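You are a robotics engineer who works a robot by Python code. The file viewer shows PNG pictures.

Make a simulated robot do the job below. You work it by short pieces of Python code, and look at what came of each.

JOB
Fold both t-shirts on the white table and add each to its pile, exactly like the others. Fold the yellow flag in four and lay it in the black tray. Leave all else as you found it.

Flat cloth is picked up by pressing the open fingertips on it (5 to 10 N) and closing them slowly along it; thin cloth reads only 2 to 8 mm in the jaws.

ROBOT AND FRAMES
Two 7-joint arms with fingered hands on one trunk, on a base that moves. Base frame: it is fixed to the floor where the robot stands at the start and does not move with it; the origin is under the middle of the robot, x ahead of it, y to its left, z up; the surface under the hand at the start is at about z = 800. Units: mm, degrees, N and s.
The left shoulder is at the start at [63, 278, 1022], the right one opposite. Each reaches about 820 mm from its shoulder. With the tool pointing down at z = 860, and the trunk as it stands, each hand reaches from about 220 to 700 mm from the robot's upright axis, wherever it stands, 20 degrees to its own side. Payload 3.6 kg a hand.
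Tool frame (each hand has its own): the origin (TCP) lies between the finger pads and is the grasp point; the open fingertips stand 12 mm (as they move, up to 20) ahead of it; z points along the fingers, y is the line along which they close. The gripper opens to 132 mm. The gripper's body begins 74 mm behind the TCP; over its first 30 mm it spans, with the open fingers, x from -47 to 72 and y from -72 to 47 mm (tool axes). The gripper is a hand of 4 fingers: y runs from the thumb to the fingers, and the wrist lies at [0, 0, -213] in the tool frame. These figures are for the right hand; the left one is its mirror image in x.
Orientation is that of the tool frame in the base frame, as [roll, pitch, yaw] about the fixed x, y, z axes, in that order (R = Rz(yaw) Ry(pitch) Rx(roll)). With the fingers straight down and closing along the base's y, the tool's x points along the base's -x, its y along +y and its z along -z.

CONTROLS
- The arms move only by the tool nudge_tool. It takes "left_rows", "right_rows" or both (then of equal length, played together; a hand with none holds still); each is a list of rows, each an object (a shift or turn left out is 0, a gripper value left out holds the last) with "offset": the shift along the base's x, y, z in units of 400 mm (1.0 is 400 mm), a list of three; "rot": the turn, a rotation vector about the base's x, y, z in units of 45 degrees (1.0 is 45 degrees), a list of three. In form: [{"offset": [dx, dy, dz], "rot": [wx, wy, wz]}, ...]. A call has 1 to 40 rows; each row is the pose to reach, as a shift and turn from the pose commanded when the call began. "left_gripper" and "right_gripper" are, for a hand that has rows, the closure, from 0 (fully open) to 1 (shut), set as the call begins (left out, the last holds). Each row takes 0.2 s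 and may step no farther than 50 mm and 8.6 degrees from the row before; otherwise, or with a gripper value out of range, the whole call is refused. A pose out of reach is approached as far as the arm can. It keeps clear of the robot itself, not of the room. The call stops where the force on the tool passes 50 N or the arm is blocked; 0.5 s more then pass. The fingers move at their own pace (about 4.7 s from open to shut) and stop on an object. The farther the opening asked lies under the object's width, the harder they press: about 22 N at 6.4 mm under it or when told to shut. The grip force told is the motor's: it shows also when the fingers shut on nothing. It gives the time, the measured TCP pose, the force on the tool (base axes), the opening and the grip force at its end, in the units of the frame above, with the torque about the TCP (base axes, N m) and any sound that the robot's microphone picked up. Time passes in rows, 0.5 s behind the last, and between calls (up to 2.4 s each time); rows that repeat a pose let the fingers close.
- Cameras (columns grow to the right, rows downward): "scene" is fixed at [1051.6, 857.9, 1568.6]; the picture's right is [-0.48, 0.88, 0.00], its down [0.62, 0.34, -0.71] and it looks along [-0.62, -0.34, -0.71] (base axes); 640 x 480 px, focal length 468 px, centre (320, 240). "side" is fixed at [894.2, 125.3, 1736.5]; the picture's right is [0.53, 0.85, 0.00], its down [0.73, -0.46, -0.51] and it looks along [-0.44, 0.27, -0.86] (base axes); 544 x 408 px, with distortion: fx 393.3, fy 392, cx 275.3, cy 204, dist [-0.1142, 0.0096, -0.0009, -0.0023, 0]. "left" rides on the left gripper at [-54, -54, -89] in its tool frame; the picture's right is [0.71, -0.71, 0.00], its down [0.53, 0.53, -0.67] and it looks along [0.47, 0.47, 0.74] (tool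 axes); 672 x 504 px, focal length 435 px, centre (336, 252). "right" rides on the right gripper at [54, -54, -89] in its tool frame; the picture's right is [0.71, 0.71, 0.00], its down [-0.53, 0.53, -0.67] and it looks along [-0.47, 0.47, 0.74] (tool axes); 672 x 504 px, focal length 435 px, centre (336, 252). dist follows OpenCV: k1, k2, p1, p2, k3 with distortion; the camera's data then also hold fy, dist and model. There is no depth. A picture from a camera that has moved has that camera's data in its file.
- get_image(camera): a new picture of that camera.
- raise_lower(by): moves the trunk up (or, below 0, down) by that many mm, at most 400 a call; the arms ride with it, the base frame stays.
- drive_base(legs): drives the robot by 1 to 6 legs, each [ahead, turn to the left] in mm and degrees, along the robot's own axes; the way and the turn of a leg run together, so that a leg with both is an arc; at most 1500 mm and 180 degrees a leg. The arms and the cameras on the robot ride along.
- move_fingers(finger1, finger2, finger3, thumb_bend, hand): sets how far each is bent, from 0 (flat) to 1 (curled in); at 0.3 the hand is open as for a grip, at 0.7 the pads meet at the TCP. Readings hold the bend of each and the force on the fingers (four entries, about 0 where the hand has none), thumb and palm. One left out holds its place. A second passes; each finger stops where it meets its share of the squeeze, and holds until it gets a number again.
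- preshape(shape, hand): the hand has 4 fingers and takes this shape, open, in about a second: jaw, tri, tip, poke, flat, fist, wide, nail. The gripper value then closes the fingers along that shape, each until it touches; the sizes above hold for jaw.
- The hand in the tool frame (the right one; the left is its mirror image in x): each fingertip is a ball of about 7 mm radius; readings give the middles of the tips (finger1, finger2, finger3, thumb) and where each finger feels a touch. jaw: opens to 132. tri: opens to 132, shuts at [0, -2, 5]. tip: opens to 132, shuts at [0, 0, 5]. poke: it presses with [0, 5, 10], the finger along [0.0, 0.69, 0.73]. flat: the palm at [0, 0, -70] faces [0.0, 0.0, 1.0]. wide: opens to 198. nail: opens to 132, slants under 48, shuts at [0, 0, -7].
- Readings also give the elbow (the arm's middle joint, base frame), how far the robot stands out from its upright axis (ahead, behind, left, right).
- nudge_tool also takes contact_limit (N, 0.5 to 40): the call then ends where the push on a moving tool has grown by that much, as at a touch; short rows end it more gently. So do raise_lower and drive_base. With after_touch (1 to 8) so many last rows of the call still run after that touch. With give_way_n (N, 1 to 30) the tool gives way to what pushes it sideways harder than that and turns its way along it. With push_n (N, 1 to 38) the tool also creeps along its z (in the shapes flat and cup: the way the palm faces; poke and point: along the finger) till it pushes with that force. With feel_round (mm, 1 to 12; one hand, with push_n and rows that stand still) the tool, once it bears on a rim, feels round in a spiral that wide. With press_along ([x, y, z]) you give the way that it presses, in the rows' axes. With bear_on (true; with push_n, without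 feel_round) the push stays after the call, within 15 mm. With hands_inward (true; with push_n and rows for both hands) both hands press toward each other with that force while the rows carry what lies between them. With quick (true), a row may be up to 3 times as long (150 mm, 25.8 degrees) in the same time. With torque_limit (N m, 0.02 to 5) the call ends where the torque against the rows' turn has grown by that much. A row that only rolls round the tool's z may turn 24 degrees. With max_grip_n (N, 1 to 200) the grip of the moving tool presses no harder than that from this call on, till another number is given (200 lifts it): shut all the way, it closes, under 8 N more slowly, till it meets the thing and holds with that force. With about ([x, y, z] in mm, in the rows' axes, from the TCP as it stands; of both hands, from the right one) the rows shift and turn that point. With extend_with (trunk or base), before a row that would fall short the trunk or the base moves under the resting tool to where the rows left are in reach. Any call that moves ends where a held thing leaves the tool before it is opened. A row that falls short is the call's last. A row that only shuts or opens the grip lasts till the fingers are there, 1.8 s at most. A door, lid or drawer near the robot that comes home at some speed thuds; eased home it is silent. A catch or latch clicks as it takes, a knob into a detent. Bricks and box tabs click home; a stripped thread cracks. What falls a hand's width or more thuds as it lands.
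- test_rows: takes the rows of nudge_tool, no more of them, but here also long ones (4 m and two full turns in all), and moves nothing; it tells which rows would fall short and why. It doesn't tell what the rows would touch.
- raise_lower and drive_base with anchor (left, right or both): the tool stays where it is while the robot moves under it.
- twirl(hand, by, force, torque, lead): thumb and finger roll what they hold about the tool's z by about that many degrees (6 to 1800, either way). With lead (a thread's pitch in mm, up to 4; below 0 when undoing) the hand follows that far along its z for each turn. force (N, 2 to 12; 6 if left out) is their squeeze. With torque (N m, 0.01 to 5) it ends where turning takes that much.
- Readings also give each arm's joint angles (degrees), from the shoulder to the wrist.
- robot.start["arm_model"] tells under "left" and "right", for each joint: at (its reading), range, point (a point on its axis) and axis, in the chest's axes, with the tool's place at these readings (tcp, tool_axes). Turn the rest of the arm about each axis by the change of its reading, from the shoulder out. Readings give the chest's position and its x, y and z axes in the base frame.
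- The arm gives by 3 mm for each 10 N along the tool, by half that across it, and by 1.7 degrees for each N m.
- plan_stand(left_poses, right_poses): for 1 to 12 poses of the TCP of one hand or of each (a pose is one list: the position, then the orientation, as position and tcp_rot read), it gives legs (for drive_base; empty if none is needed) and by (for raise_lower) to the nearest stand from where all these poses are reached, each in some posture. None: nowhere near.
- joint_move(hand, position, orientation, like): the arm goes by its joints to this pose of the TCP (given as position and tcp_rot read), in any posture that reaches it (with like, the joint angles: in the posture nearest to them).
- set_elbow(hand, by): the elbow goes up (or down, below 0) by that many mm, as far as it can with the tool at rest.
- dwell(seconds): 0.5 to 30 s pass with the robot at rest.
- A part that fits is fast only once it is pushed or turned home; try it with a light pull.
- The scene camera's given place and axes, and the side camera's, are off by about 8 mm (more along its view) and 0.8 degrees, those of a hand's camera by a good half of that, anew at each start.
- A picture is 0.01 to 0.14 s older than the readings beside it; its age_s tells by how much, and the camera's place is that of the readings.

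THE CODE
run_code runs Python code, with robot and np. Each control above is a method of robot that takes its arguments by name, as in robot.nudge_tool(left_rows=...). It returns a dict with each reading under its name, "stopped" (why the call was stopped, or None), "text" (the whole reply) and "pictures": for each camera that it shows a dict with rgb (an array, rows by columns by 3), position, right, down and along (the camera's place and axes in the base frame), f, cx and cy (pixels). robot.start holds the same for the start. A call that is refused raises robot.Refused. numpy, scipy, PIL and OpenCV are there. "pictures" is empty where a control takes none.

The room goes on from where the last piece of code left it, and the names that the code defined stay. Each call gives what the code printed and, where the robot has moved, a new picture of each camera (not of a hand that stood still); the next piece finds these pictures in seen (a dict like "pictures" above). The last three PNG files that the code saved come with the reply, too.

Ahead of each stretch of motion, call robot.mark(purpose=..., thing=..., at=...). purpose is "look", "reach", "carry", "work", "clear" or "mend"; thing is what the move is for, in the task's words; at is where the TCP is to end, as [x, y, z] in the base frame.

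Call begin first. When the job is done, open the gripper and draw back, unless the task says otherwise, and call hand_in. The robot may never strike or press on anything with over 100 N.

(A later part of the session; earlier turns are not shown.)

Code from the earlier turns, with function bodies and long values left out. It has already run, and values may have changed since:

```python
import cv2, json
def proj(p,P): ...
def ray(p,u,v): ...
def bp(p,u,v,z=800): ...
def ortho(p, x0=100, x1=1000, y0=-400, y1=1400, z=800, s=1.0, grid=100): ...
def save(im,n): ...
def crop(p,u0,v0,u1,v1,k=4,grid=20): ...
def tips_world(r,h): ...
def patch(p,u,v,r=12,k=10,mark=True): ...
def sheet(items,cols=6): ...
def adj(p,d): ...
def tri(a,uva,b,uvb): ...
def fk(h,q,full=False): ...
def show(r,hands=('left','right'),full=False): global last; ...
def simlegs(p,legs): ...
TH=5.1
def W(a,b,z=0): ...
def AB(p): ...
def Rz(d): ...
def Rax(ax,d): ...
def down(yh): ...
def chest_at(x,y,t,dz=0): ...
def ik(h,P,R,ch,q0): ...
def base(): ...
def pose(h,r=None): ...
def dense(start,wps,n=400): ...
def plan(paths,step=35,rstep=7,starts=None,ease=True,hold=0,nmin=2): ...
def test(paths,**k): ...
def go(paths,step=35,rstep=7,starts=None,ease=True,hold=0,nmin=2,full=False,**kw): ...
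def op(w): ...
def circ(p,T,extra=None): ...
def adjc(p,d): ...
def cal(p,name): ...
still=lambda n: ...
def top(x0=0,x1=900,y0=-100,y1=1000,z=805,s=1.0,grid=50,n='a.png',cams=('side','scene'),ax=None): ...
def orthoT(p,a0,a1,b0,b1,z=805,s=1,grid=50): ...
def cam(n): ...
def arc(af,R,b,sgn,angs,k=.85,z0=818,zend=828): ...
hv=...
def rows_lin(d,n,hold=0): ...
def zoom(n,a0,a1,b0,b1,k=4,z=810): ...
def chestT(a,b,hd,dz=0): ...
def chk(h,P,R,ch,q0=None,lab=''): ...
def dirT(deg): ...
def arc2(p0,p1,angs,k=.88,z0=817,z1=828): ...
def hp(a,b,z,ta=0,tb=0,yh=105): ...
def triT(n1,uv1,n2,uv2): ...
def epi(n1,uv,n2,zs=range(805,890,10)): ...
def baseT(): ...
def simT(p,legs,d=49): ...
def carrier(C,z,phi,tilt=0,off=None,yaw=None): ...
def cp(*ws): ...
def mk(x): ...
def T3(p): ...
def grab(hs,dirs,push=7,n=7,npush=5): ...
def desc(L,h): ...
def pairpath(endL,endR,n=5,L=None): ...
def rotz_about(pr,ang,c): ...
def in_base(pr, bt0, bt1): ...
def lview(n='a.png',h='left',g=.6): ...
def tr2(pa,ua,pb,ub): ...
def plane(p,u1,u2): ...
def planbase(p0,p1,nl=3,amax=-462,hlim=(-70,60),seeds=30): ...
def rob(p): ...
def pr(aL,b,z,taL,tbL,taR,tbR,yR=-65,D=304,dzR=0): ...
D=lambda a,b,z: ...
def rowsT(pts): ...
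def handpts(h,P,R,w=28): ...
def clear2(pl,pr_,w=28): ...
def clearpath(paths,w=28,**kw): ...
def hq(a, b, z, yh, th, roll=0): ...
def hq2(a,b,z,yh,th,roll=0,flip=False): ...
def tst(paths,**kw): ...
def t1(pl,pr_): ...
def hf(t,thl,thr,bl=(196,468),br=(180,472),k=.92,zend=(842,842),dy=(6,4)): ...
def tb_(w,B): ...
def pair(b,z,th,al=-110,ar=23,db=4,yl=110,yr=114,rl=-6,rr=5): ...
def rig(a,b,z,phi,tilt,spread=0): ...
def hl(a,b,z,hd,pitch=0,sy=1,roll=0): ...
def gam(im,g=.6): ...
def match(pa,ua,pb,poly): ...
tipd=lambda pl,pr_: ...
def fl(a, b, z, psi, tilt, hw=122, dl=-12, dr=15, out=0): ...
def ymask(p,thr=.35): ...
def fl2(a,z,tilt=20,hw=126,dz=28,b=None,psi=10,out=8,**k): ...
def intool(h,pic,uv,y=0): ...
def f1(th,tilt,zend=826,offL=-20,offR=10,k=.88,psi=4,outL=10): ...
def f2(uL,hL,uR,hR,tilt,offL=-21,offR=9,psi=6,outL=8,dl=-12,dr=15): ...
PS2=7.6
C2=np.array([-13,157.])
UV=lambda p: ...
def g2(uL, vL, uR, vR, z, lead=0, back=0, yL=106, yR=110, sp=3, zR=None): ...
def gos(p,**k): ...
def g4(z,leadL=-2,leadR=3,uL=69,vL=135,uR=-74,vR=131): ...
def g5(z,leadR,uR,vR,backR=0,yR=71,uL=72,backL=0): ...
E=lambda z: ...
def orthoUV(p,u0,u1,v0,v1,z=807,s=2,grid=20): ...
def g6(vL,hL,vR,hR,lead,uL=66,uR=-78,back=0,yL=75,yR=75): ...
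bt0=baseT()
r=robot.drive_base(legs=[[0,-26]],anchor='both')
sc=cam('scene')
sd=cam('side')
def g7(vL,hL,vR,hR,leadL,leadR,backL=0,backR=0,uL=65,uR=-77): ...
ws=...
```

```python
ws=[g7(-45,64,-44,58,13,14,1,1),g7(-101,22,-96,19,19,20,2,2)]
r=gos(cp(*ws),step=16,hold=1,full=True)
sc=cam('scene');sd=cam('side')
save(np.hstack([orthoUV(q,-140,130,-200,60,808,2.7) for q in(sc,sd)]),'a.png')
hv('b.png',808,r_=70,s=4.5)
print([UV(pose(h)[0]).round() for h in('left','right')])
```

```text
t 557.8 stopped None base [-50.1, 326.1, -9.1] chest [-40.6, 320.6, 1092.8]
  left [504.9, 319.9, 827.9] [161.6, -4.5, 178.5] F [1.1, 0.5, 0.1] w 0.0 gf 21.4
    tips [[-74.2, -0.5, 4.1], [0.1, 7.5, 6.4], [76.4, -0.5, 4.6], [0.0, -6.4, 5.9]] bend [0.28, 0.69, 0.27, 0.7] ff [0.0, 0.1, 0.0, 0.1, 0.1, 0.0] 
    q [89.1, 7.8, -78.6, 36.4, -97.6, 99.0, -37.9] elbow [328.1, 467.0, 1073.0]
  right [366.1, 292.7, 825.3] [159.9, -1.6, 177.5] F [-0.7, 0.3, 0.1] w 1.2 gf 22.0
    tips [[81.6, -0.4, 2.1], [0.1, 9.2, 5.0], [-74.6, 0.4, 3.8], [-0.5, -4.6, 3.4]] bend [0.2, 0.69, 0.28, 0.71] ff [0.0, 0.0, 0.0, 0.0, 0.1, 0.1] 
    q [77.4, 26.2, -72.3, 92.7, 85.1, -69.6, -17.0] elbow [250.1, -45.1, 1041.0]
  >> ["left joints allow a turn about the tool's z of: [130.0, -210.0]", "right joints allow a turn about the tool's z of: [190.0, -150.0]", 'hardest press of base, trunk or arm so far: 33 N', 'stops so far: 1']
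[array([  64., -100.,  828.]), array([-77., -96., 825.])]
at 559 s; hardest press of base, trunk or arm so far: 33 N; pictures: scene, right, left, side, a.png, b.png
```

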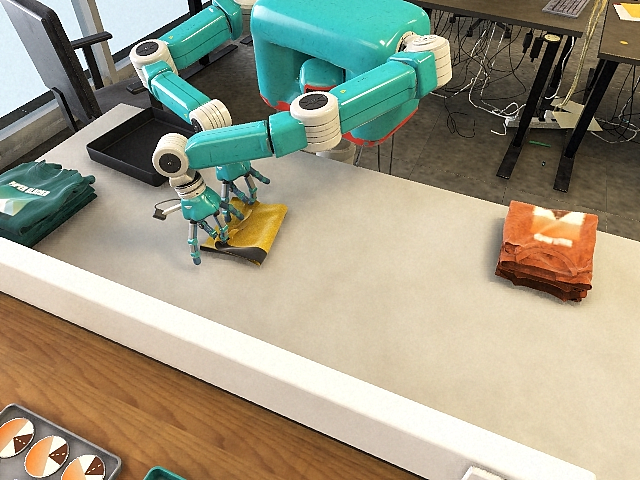

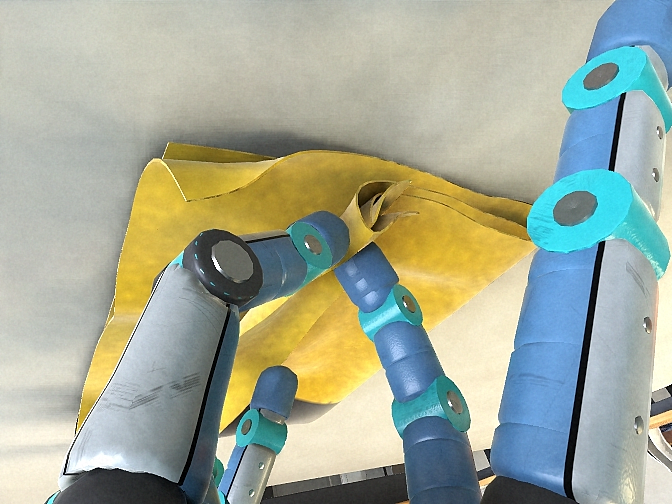

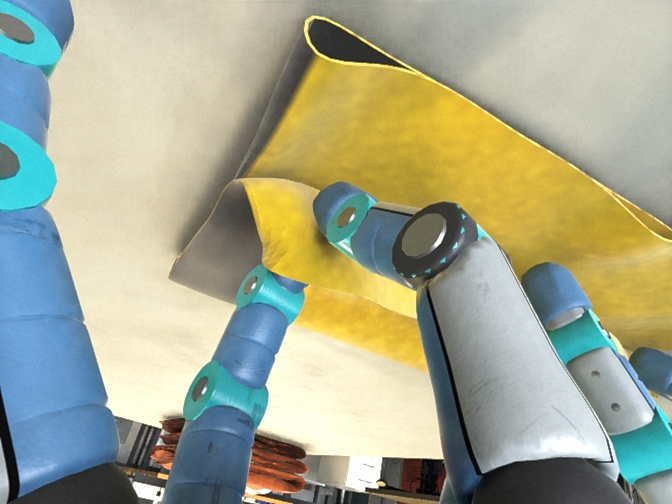

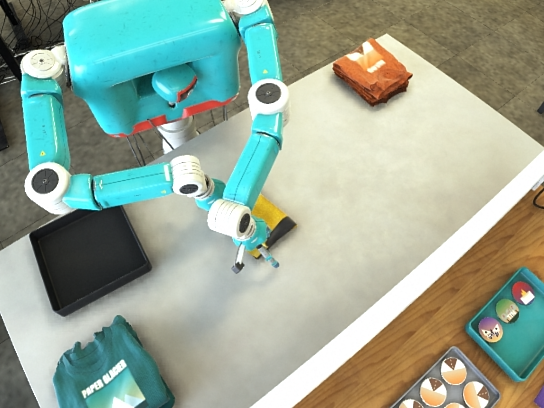

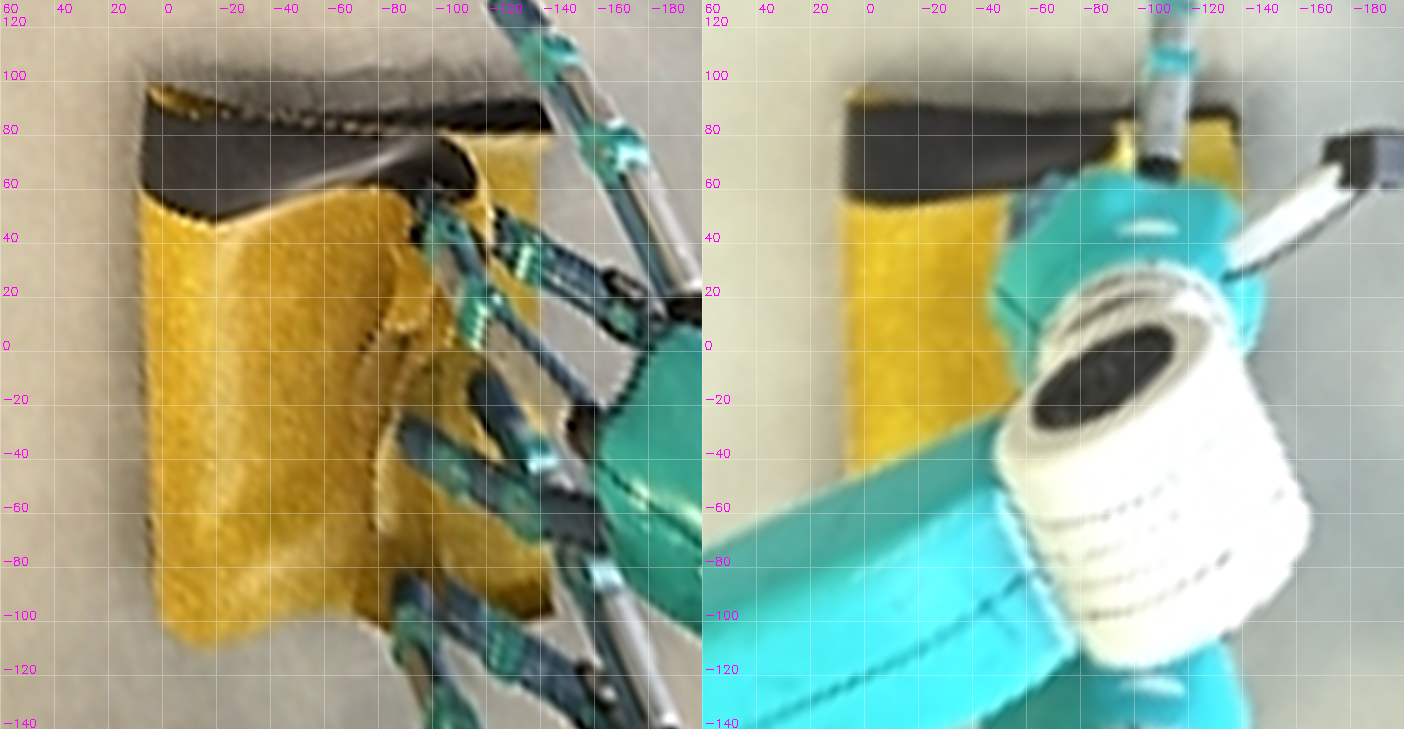

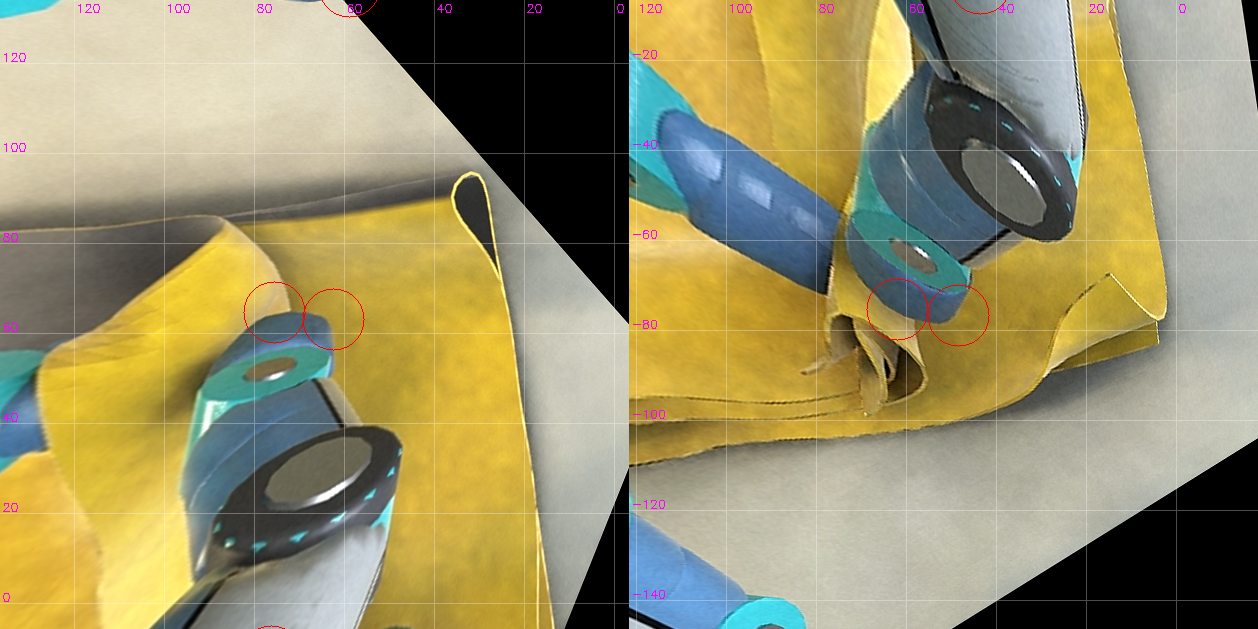

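```python
rel=[g7(-107,21,-103,18,16,17,2,2),g7(-120,22,-116,18,10,10,2,1),g7(-138,22,-135,18,3,3,2,0),g7(-160,22,-160,18,-1,0,2,0),g7(-173,27,-174,23,-3,-1,2,0),g7(-172,52,-174,50,-4,-1,3,1)]
p=cp(*rel);print(tst(p,step=8,rstep=3),min(clearpath(p,w=36,step=8,rstep=3)))
robot.mark(purpose='clear',thing='yellow flag',at=rel[-1]['right'][0].tolist())
r=gos(p,step=8,rstep=3,full=True,left_gripper=op(38),right_gripper=op(38))
sc=cam('scene');sd=cam('side')
save(np.hstack([orthoUV(q,-140,130,-200,60,810,2.7) for q in(sc,sd)]),'a.png')
hv('b.png',810,r_=80,s=4)
```

```text
OK 15
t 565.0 stopped None base [-50.1, 326.1, -9.1] chest [-40.6, 320.5, 1093.0]
  left [522.1, 248.8, 858.3] [-176.5, 1.4, 177.5] F [0.8, 0.7, -0.5] w 38.1 gf 0.1
    tips [[-95.6, -0.6, -9.3], [-0.5, 25.9, 4.0], [96.0, 0.1, -9.3], [-0.2, -26.7, 5.8]] bend [0.06, 0.58, 0.05, 0.58] ff [0.0, 0.0, 0.0, 0.0, 0.1, 0.1] 
    q [89.0, 12.7, -70.3, 44.8, -94.9, 84.6, -35.0] elbow [338.1, 490.0, 1084.0]
  right [382.4, 216.6, 855.9] [-179.9, 3.3, 177.6] F [-0.2, 0.2, 0.3] w 37.8 gf 0.0
    tips [[95.9, 0.3, -8.8], [-0.1, 25.2, 4.8], [-96.3, -0.1, -8.6], [-0.1, -25.7, 5.3]] bend [0.05, 0.59, 0.05, 0.58] ff [0.1, 0.0, 0.0, 0.0, 0.1, 0.1] 
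    q [87.3, 29.7, -77.5, 94.2, 84.6, -83.9, -14.6] elbow [256.0, -47.0, 1099.0]
  >> ["left joints allow a turn about the tool's z of: [130.0, -210.0]", "right joints allow a turn about the tool's z of: [190.0, -150.0]", 'hardest press of base, trunk or arm so far: 33 N', 'stops so far: 1']
at 565 s; hardest press of base, trunk or arm so far: 33 N; pictures: scene, right, left, side, a.png, b.png
```

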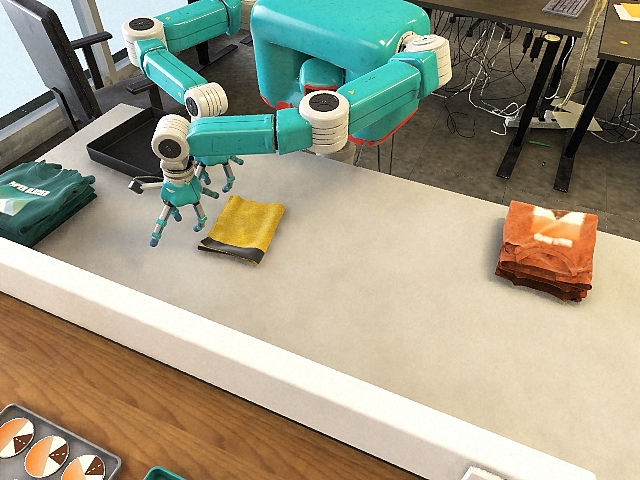

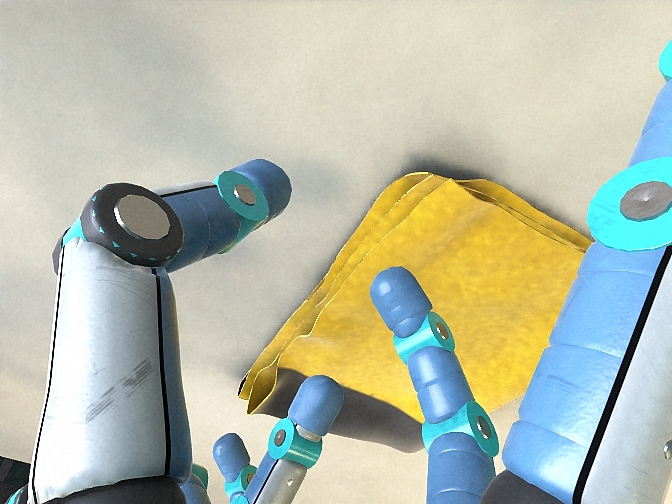

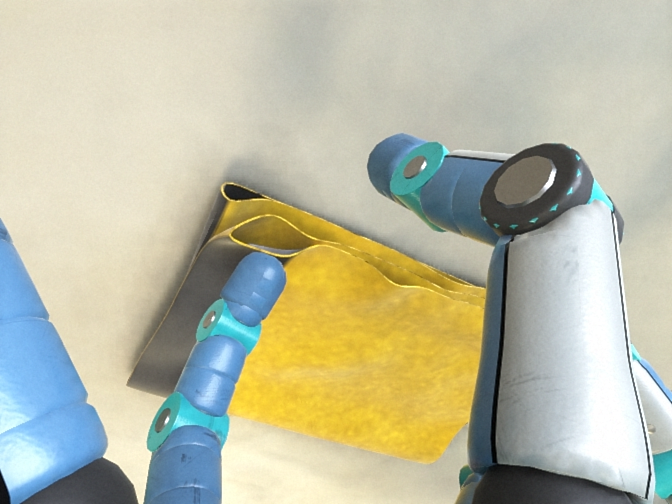

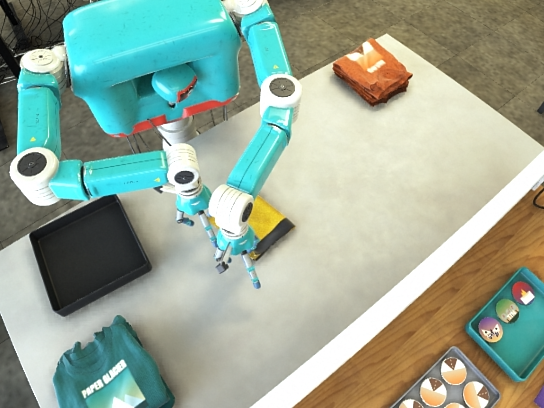

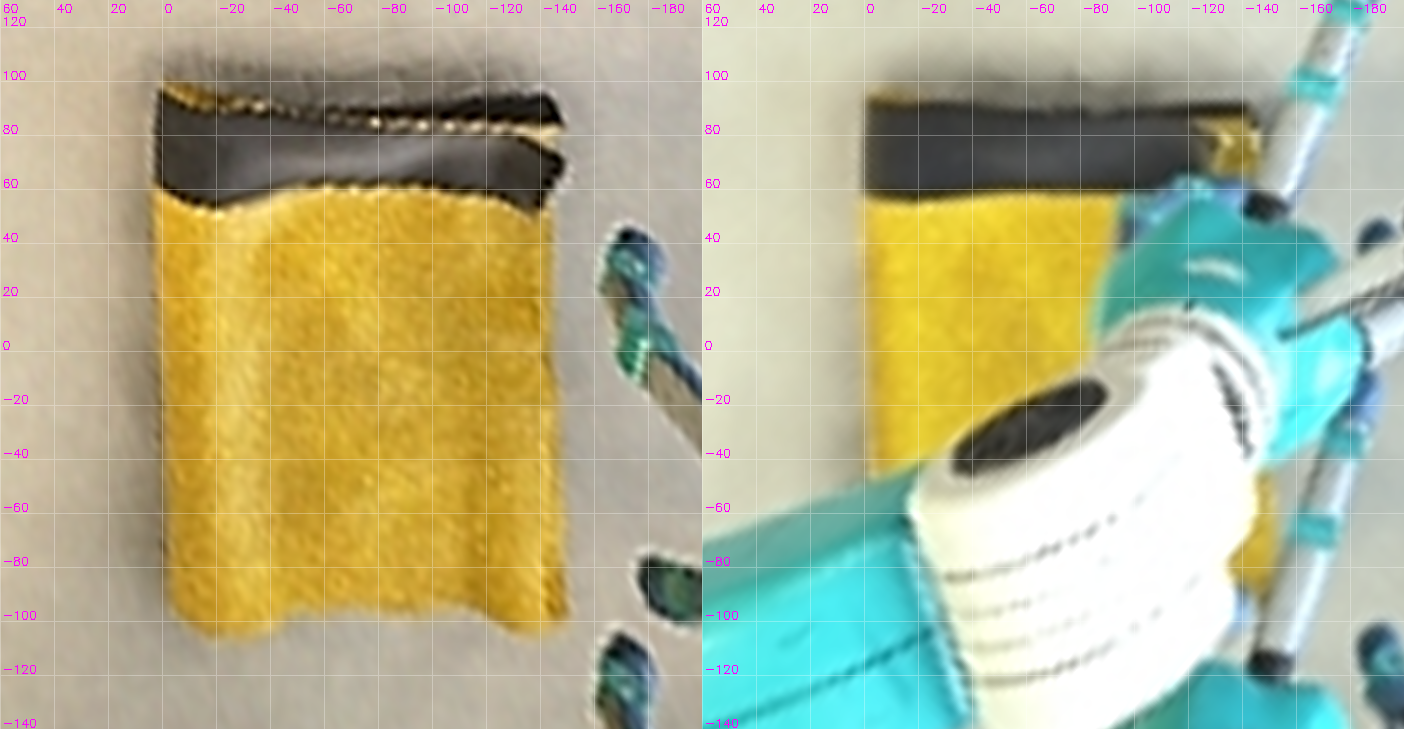

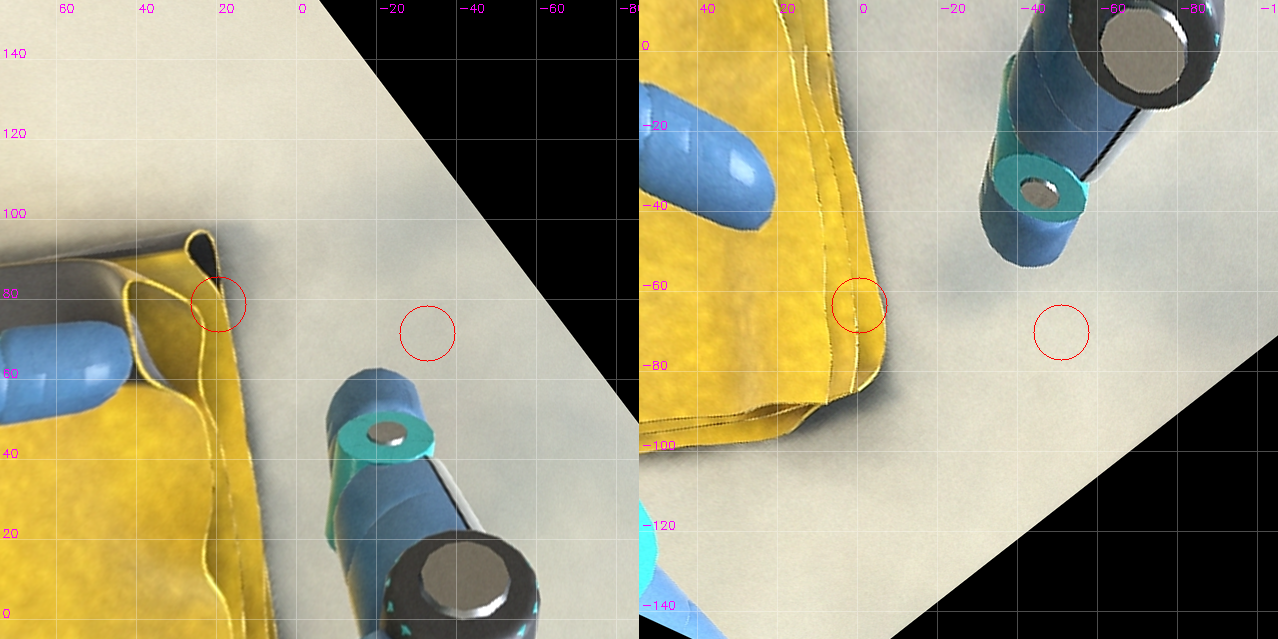

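```python
rc=cam('right');lc=cam('left')
save(gam(crop(rc,290,150,600,340,4),1.1),'a.png');save(gam(crop(lc,200,160,490,340,4),1.1),'b.png')
save(np.hstack([orthoT(q,-340,0,-470,-130,z=849,s=2,grid=20) for q in(sc,sd)]),'c.png')
print(baseT(),last['stands out'])
```

```text
[-488.2  122.   -14.2] [680.0, 260.0, 350.0, 370.0]
at 565 s; hardest press of base, trunk or arm so far: 33 N; pictures: a.png, b.png, c.png
```

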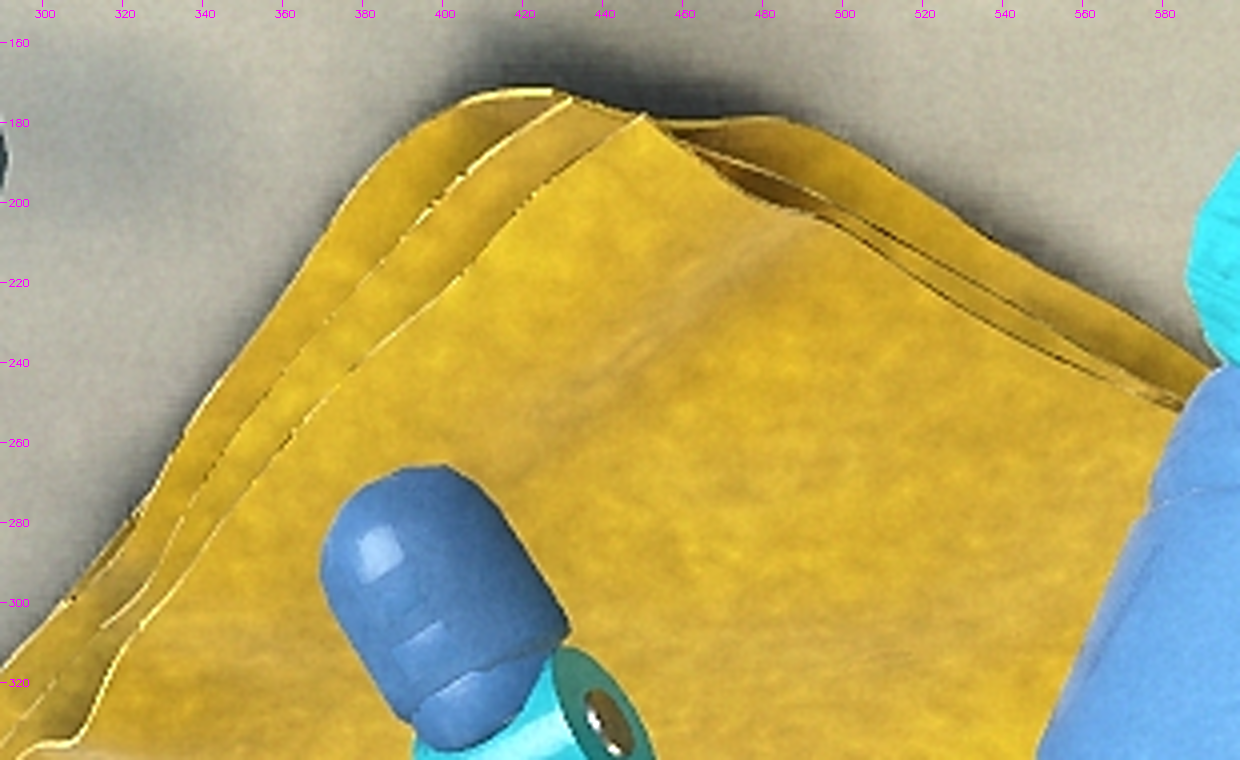

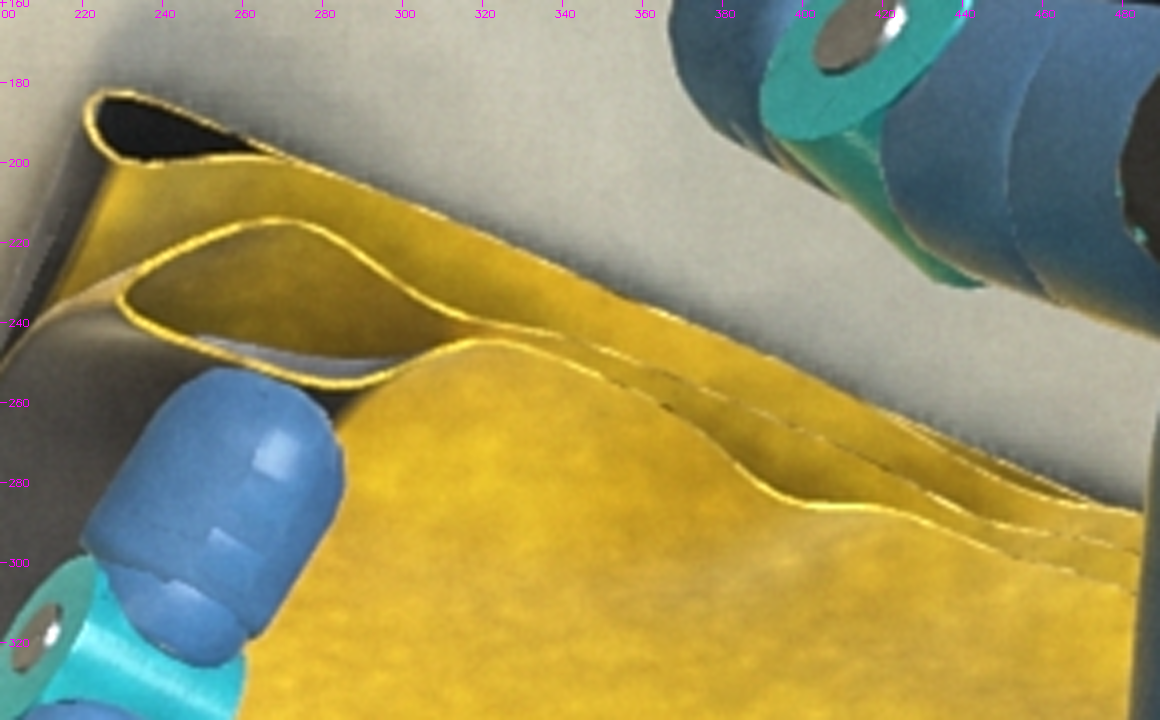

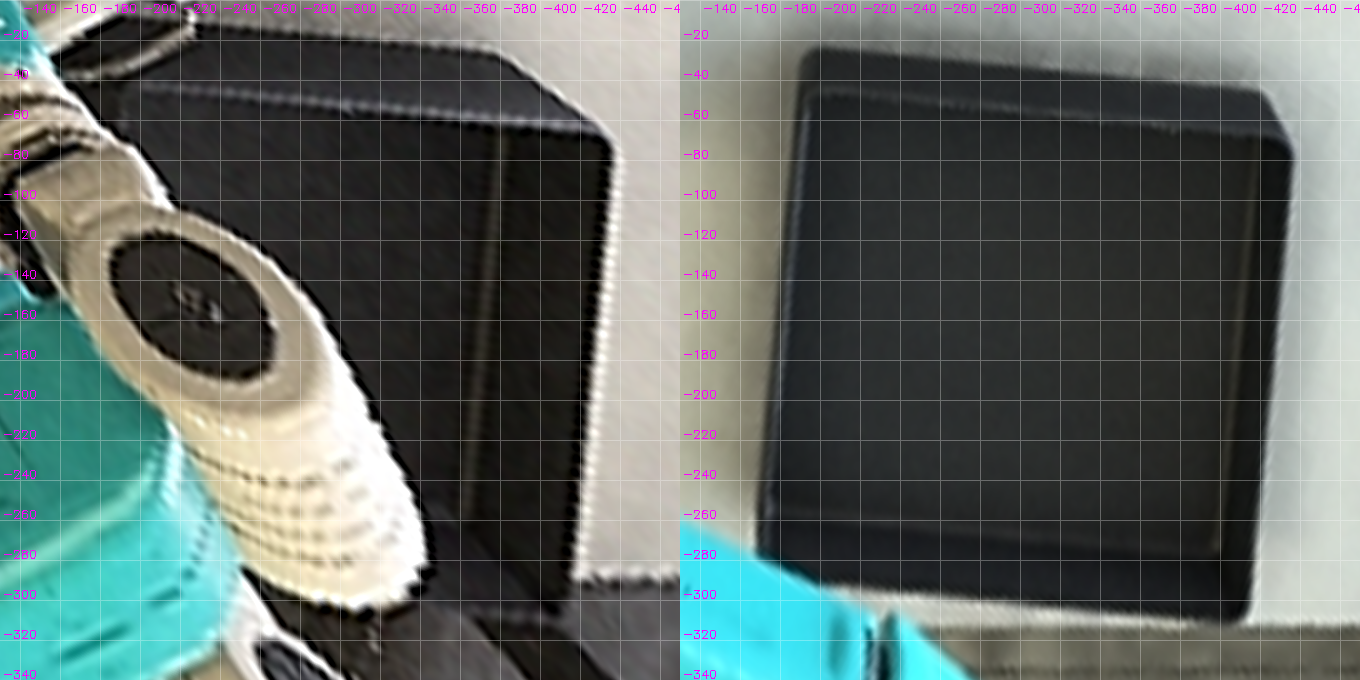

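```python
sc=cam('scene');sd=cam('side')
def drawbase(p,u0,v0,u1,v1,k):
    im=gam(crop(p,u0,v0,u1,v1,k),.7).copy();b=baseT()
    for z,c in((800,(255,0,0)),(700,(0,255,0))):
        for R_ in(100,):
            pts=np.array([W(b[0]+R_*np.cos(t),b[1]+R_*np.sin(t),z) for t in np.linspace(0,6.283,40)]);uv=(proj(p,pts)-[u0-.5,v0-.5])*k
            cv2.polylines(im,[uv.astype(np.int32)],True,c,1)
    return im
save(np.hstack([drawbase(sc,270,100,420,220,5),drawbase(sd,110,80,260,200,5)]),'a.png')
print(robot.start['text'][:1500])
```

```text
time_s: 0.0
left_position: [410.8, 409.9, 1004.8]
left_tcp_rot: [-179.6, 0.1, 179.7]
left_contact_force: [0.0, 0.0, 0.0]
left_torque: [0.0, 0.0, 0.0]
left_grip_width: 132.0
left_gripper_force: 0.0
left_shape: jaw
left_bend: [0.3, 0.3, 0.3, 0.3]
left_finger forces: [0.0, 0.0, 0.1, 0.0, 0.0, 0.0]
left_fingertips: [[-74.2, -0.4, 5.6], [-0.2, 73.2, 4.2], [72.8, -0.6, 5.1], [-0.1, -73.5, 5.3]]
left_joint angles: [76.6, 87.4, -36.8, 102.8, -72.4, 115.1, -50.2]
left_elbow: [195.0, 555.0, 1088.1]
right_position: [355.9, -6.8, 952.8]
right_tcp_rot: [179.8, 0.0, 179.6]
right_contact_force: [0.0, 0.0, 0.0]
right_torque: [0.0, 0.0, 0.0]
right_grip_width: 132.0
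right_gripper_force: 0.0
right_shape: jaw
right_bend: [0.3, 0.3, 0.3, 0.3]
right_finger forces: [0.1, 0.1, 0.0, 0.0, 0.0, 0.0]
right_fingertips: [[72.8, -0.6, 4.8], [0.2, 72.0, 4.6], [-71.6, -0.2, 4.9], [0.7, -73.3, 4.4]]
right_joint angles: [95.0, 22.0, -46.7, 102.9, 96.3, -115.2, 11.7]
right_elbow: [377.0, -267.2, 1040.9]
trunk travel left (down, up): [-287.0, 389.0]
robot x, y, heading: [-2.7, 1.1, -0.1]
stands out: [490.0, 250.0, 620.0, 350.0]
chest position: [23.2, 0.0, 1009.3]
chest axes: [[0.9943, 0.0, -0.1065], [0.0, 1.0, -0.0001], [0.1065, 0.0001, 0.9943]]
at 565 s; hardest press of base, trunk or arm so far: 33 N; pictures: a.png
```

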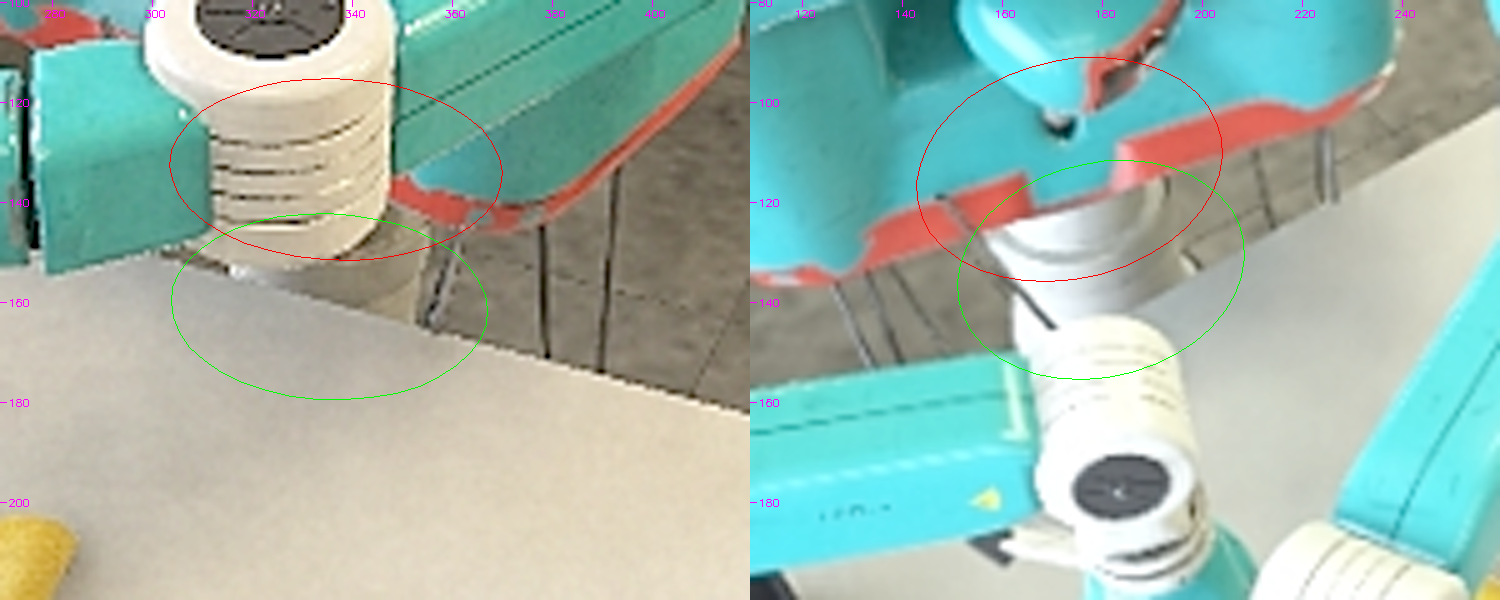

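```python
print(tr2(sc,(366,146),sd,(225,105)),tr2(sc,(377,144),sd,(231,100)))
TC=np.array([-177,-302.]);ta_=np.array([np.cos(np.radians(-5.1)),np.sin(np.radians(-5.1))]);tb_=np.array([-ta_[1],ta_[0]])
def gp(c,z,phi,lead,hw=68,back=0,yL=75,yR=75,sp=2):
    # pair centre c (table), phi heading right->left hand; lead>0: wrists toward heading phi-90 (thumb side)
    o={};e=np.array([np.cos(np.radians(phi)),np.sin(np.radians(phi))])
    for h,s,y in(('left',1,yL),('right',-1,yR)):
        q=np.array(c)+s*hw*e
        o[h]=(W(q[0],q[1],z),Rax(dirT(phi),lead)@Rax(dirT(phi+90),s*sp-back)@down(TH+phi+y))
    return o
bt0=baseT()
for legs in([[0,-26]],[[0,-32]],[[0,-38]],[[0,-44]]):
    bt1=simT(bt0,legs);print(legs,bt1.round())
    for nm,e in(('touch',gp(TC+62*ta_,945,84.9,-8)),('end',gp(TC-50*ta_,868,84.9,-22)),('rel',gp(TC-85*ta_,885,84.9,-15))):
        print('   ',nm,t1(in_base(e['left'],bt1,bt0),in_base(e['right'],bt1,bt0)))
```

```text
(array([-367.,  250.,  857.]), np.float64(11.2)) (array([-371.,  276.,  864.]), np.float64(18.9))
[[0, -26]] [-478.  142.  -40.]
    touch OK
    end l:e robot's body8.0
    rel l:e robot's body15.0
[[0, -32]] [-475.  145.  -46.]
    touch OK
    end OK
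    rel OK
[[0, -38]] [-471.  149.  -52.]
    touch r: the shoulder)7.0
    end OK
    rel OK
[[0, -44]] [-467.  152.  -58.]
    touch r: the shoulder)8.0
    end OK
    rel OK
at 565 s; hardest press of base, trunk or arm so far: 33 N; pictures: scene, side
```

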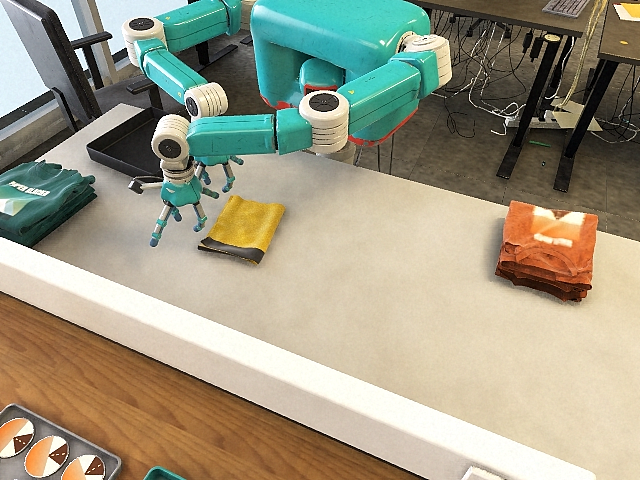

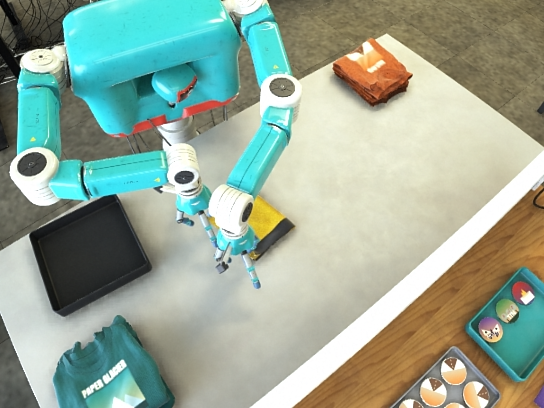

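```python
G=lambda z,v=-13:g2(71,v,-76,v-2,z,lead=-1,yL=75,yR=75,sp=2)
p=cp(g2(68,-95,-76,-95,868,lead=-2,yL=75,yR=75,sp=2),G(848))
print(tst(cp(G(860),G(812)),step=15),min(clearpath(p,w=40)))
robot.mark(purpose='reach',thing='yellow flag',at=G(816)['right'][0].tolist())
r=gos(p,step=28,hold=1,full=True,left_gripper=op(42),right_gripper=op(42))
hv('b.png',812,r_=70,s=4.5)
for h in('left','right'): print(h,[UV(t).round().tolist() for t in tips_world(last,h)])
```

```text
OK 19
t 566.7 stopped None base [-50.1, 326.1, -9.1] chest [-40.6, 320.7, 1092.7]
  left [492.0, 406.3, 847.6] [-178.4, -1.4, 177.9] F [0.6, 0.2, -0.1] w 41.7 gf 0.0
    tips [[-95.6, -0.6, -9.3], [-0.3, 28.3, 4.9], [96.0, 0.1, -9.3], [-0.3, -27.9, 4.7]] bend [0.06, 0.57, 0.05, 0.57] ff [0.1, 0.0, 0.0, 0.1, 0.1, 0.0] 
    q [78.4, 42.0, -69.8, 82.4, -93.3, 86.9, -27.9] elbow [344.9, 659.0, 1077.2]
  right [350.0, 372.1, 847.7] [-179.6, 2.3, 177.5] F [-0.3, -0.1, 0.4] w 41.4 gf 0.1
    tips [[95.9, 0.3, -8.8], [-0.5, 26.7, 5.0], [-96.3, -0.1, -8.6], [-0.2, -28.5, 5.4]] bend [0.05, 0.57, 0.05, 0.57] ff [0.1, 0.0, 0.0, 0.0, 0.0, 0.0] 
    q [93.4, 4.0, -77.8, 75.4, 85.3, -84.8, -6.9] elbow [263.9, 95.9, 1090.0]
  >> ["left joints allow a turn about the tool's z of: [140.0, -200.0]", "right joints allow a turn about the tool's z of: [180.0, -160.0]", 'hardest press of base, trunk or arm so far: 33 N', 'stops so far: 1']
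left [[163.0, -38.0, 855.0], [78.0, 14.0, 842.0], [-22.0, 12.0, 859.0], [64.0, -40.0, 844.0]]
right [[-168.0, 11.0, 853.0], [-68.0, 11.0, 843.0], [17.0, -40.0, 860.0], [-82.0, -43.0, 843.0]]
at 567 s; hardest press of base, trunk or arm so far: 33 N; pictures: scene, right, left, side, b.png
```

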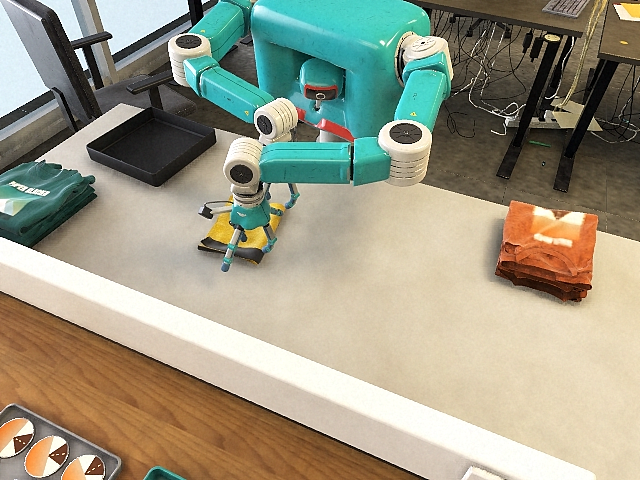

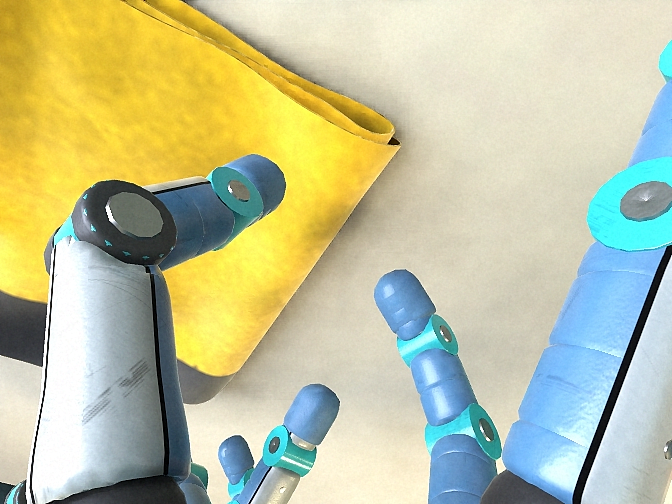

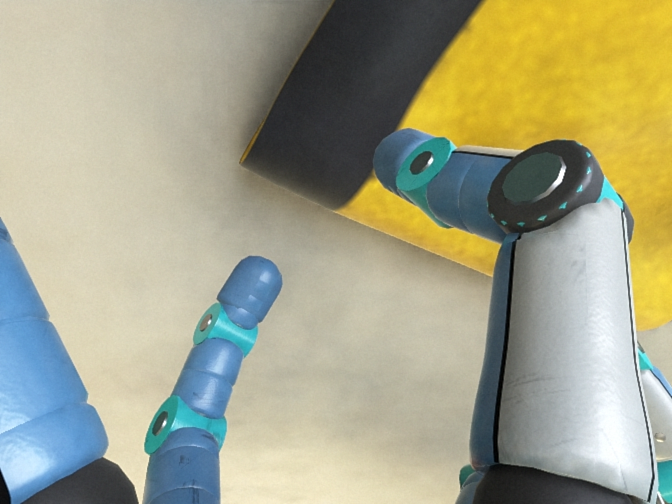

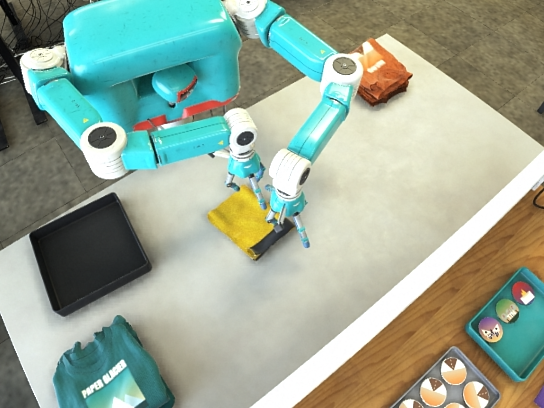

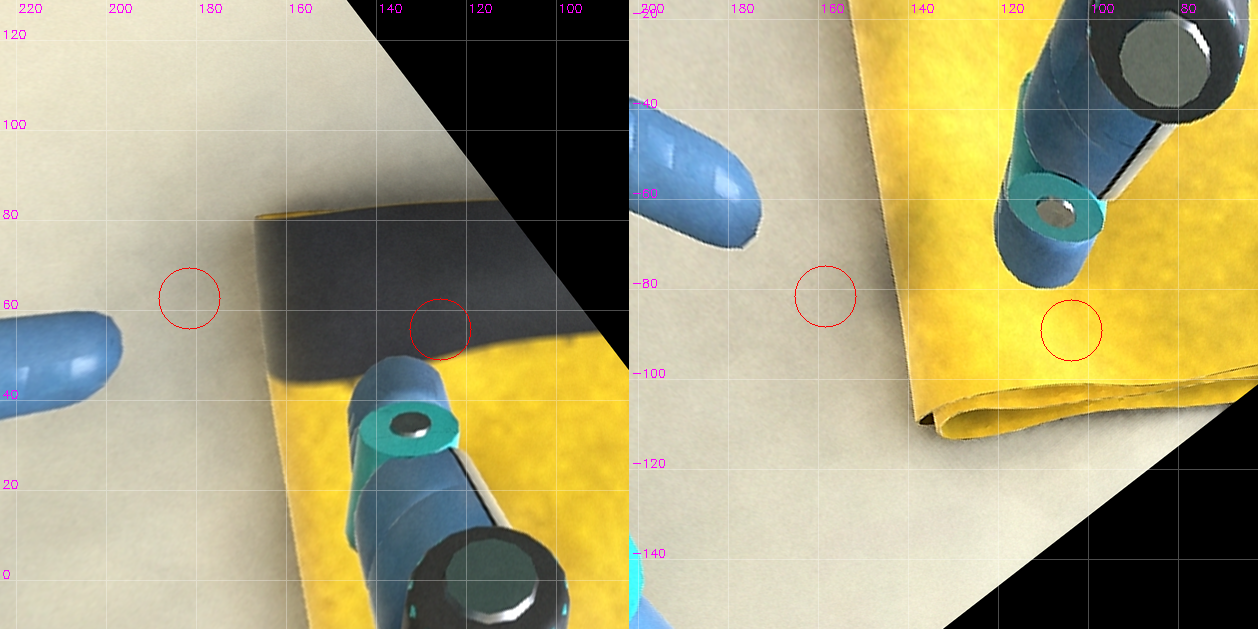

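```python
G2=lambda z,ld:g2(72,-13,-75,-16,z,lead=ld,yL=75,yR=75,sp=2)
ld=next(l for l in(-3,-2,-1) if tst(cp(G2(830,l),G2(812,l)),step=12)=='OK');print(ld)
r=gos(cp(G2(823,ld)),step=12)
dirs={h:-14*np.r_[pose(h)[1][:2,1],0] for h in('left','right')}
r=grab(['left','right'],dirs,push=7)
save(np.hstack([gam(crop(cam(h),200,100,480,380,3,0),.8) for h in('left','right')]),'a.png')
print([UV(pose(h)[0]).round() for h in('left','right')])
```

```text
-3
t 567.9 stopped None base [-50.1, 326.1, -9.1] chest [-40.7, 320.8, 1092.7]
  left [493.6, 406.3, 823.3] [-176.8, -1.1, 177.4] F [0.5, 0.6, -0.2] w 41.7 gf 0.1
  right [350.4, 370.3, 823.2] [-177.6, 2.7, 178.2] F [-0.2, 0.1, 0.2] w 41.4 gf 0.1
  >> ["left joints allow a turn about the tool's z of: [140.0, -200.0]", "right joints allow a turn about the tool's z of: [180.0, -160.0]", 'hardest press of base, trunk or arm so far: 33 N', 'stops so far: 1']
t 569.4 stopped None base [-50.1, 326.1, -9.1] chest [-41.9, 320.5, 1092.7]
  left [492.6, 405.5, 814.8] [-177.0, -0.9, 177.5] F [0.4, 2.3, 8.1] w 43.5 gf 0.0
  right [350.5, 370.3, 815.4] [-177.7, 2.9, 178.1] F [0.3, 0.3, 7.3] w 43.5 gf 0.1
t 571.9 stopped None base [-50.1, 326.1, -9.1] chest [-41.5, 320.4, 1092.6]
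  left [491.7, 390.5, 813.5] [-176.6, -1.1, 177.4] F [-0.6, -0.3, 4.4] w 12.0 gf 22.2
    tips [[-87.9, 0.2, -3.0], [0.5, 8.8, 1.7], [88.0, 0.1, -2.6], [-0.4, -5.4, 1.3]] bend [0.15, 0.7, 0.14, 0.68] ff [0.0, 0.0, 0.0, 0.0, 0.0, 0.0] 
    q [75.8, 39.0, -70.9, 79.9, -95.6, 82.5, -28.7] elbow [345.0, 647.9, 1056.9]
  right [350.3, 356.9, 814.3] [-177.8, 2.9, 178.1] F [0.8, 0.7, 4.9] w 8.4 gf 21.6
    tips [[84.9, -0.3, 0.3], [-0.1, 8.9, 4.2], [-83.7, -0.5, -0.3], [-0.9, -4.0, 2.0]] bend [0.18, 0.69, 0.18, 0.68] ff [0.1, 0.0, 0.0, 0.1, 0.0, 0.0] 
    q [90.3, 4.2, -80.9, 75.9, 82.3, -83.4, -7.4] elbow [262.9, 90.1, 1072.9]
left [ 57.2 138. ]
right [-86.6 117.1]
[array([ 67., -28., 814.]), array([-78., -30., 814.])]
at 572 s; hardest press of base, trunk or arm so far: 33 N; pictures: scene, right, left, side, a.png
```

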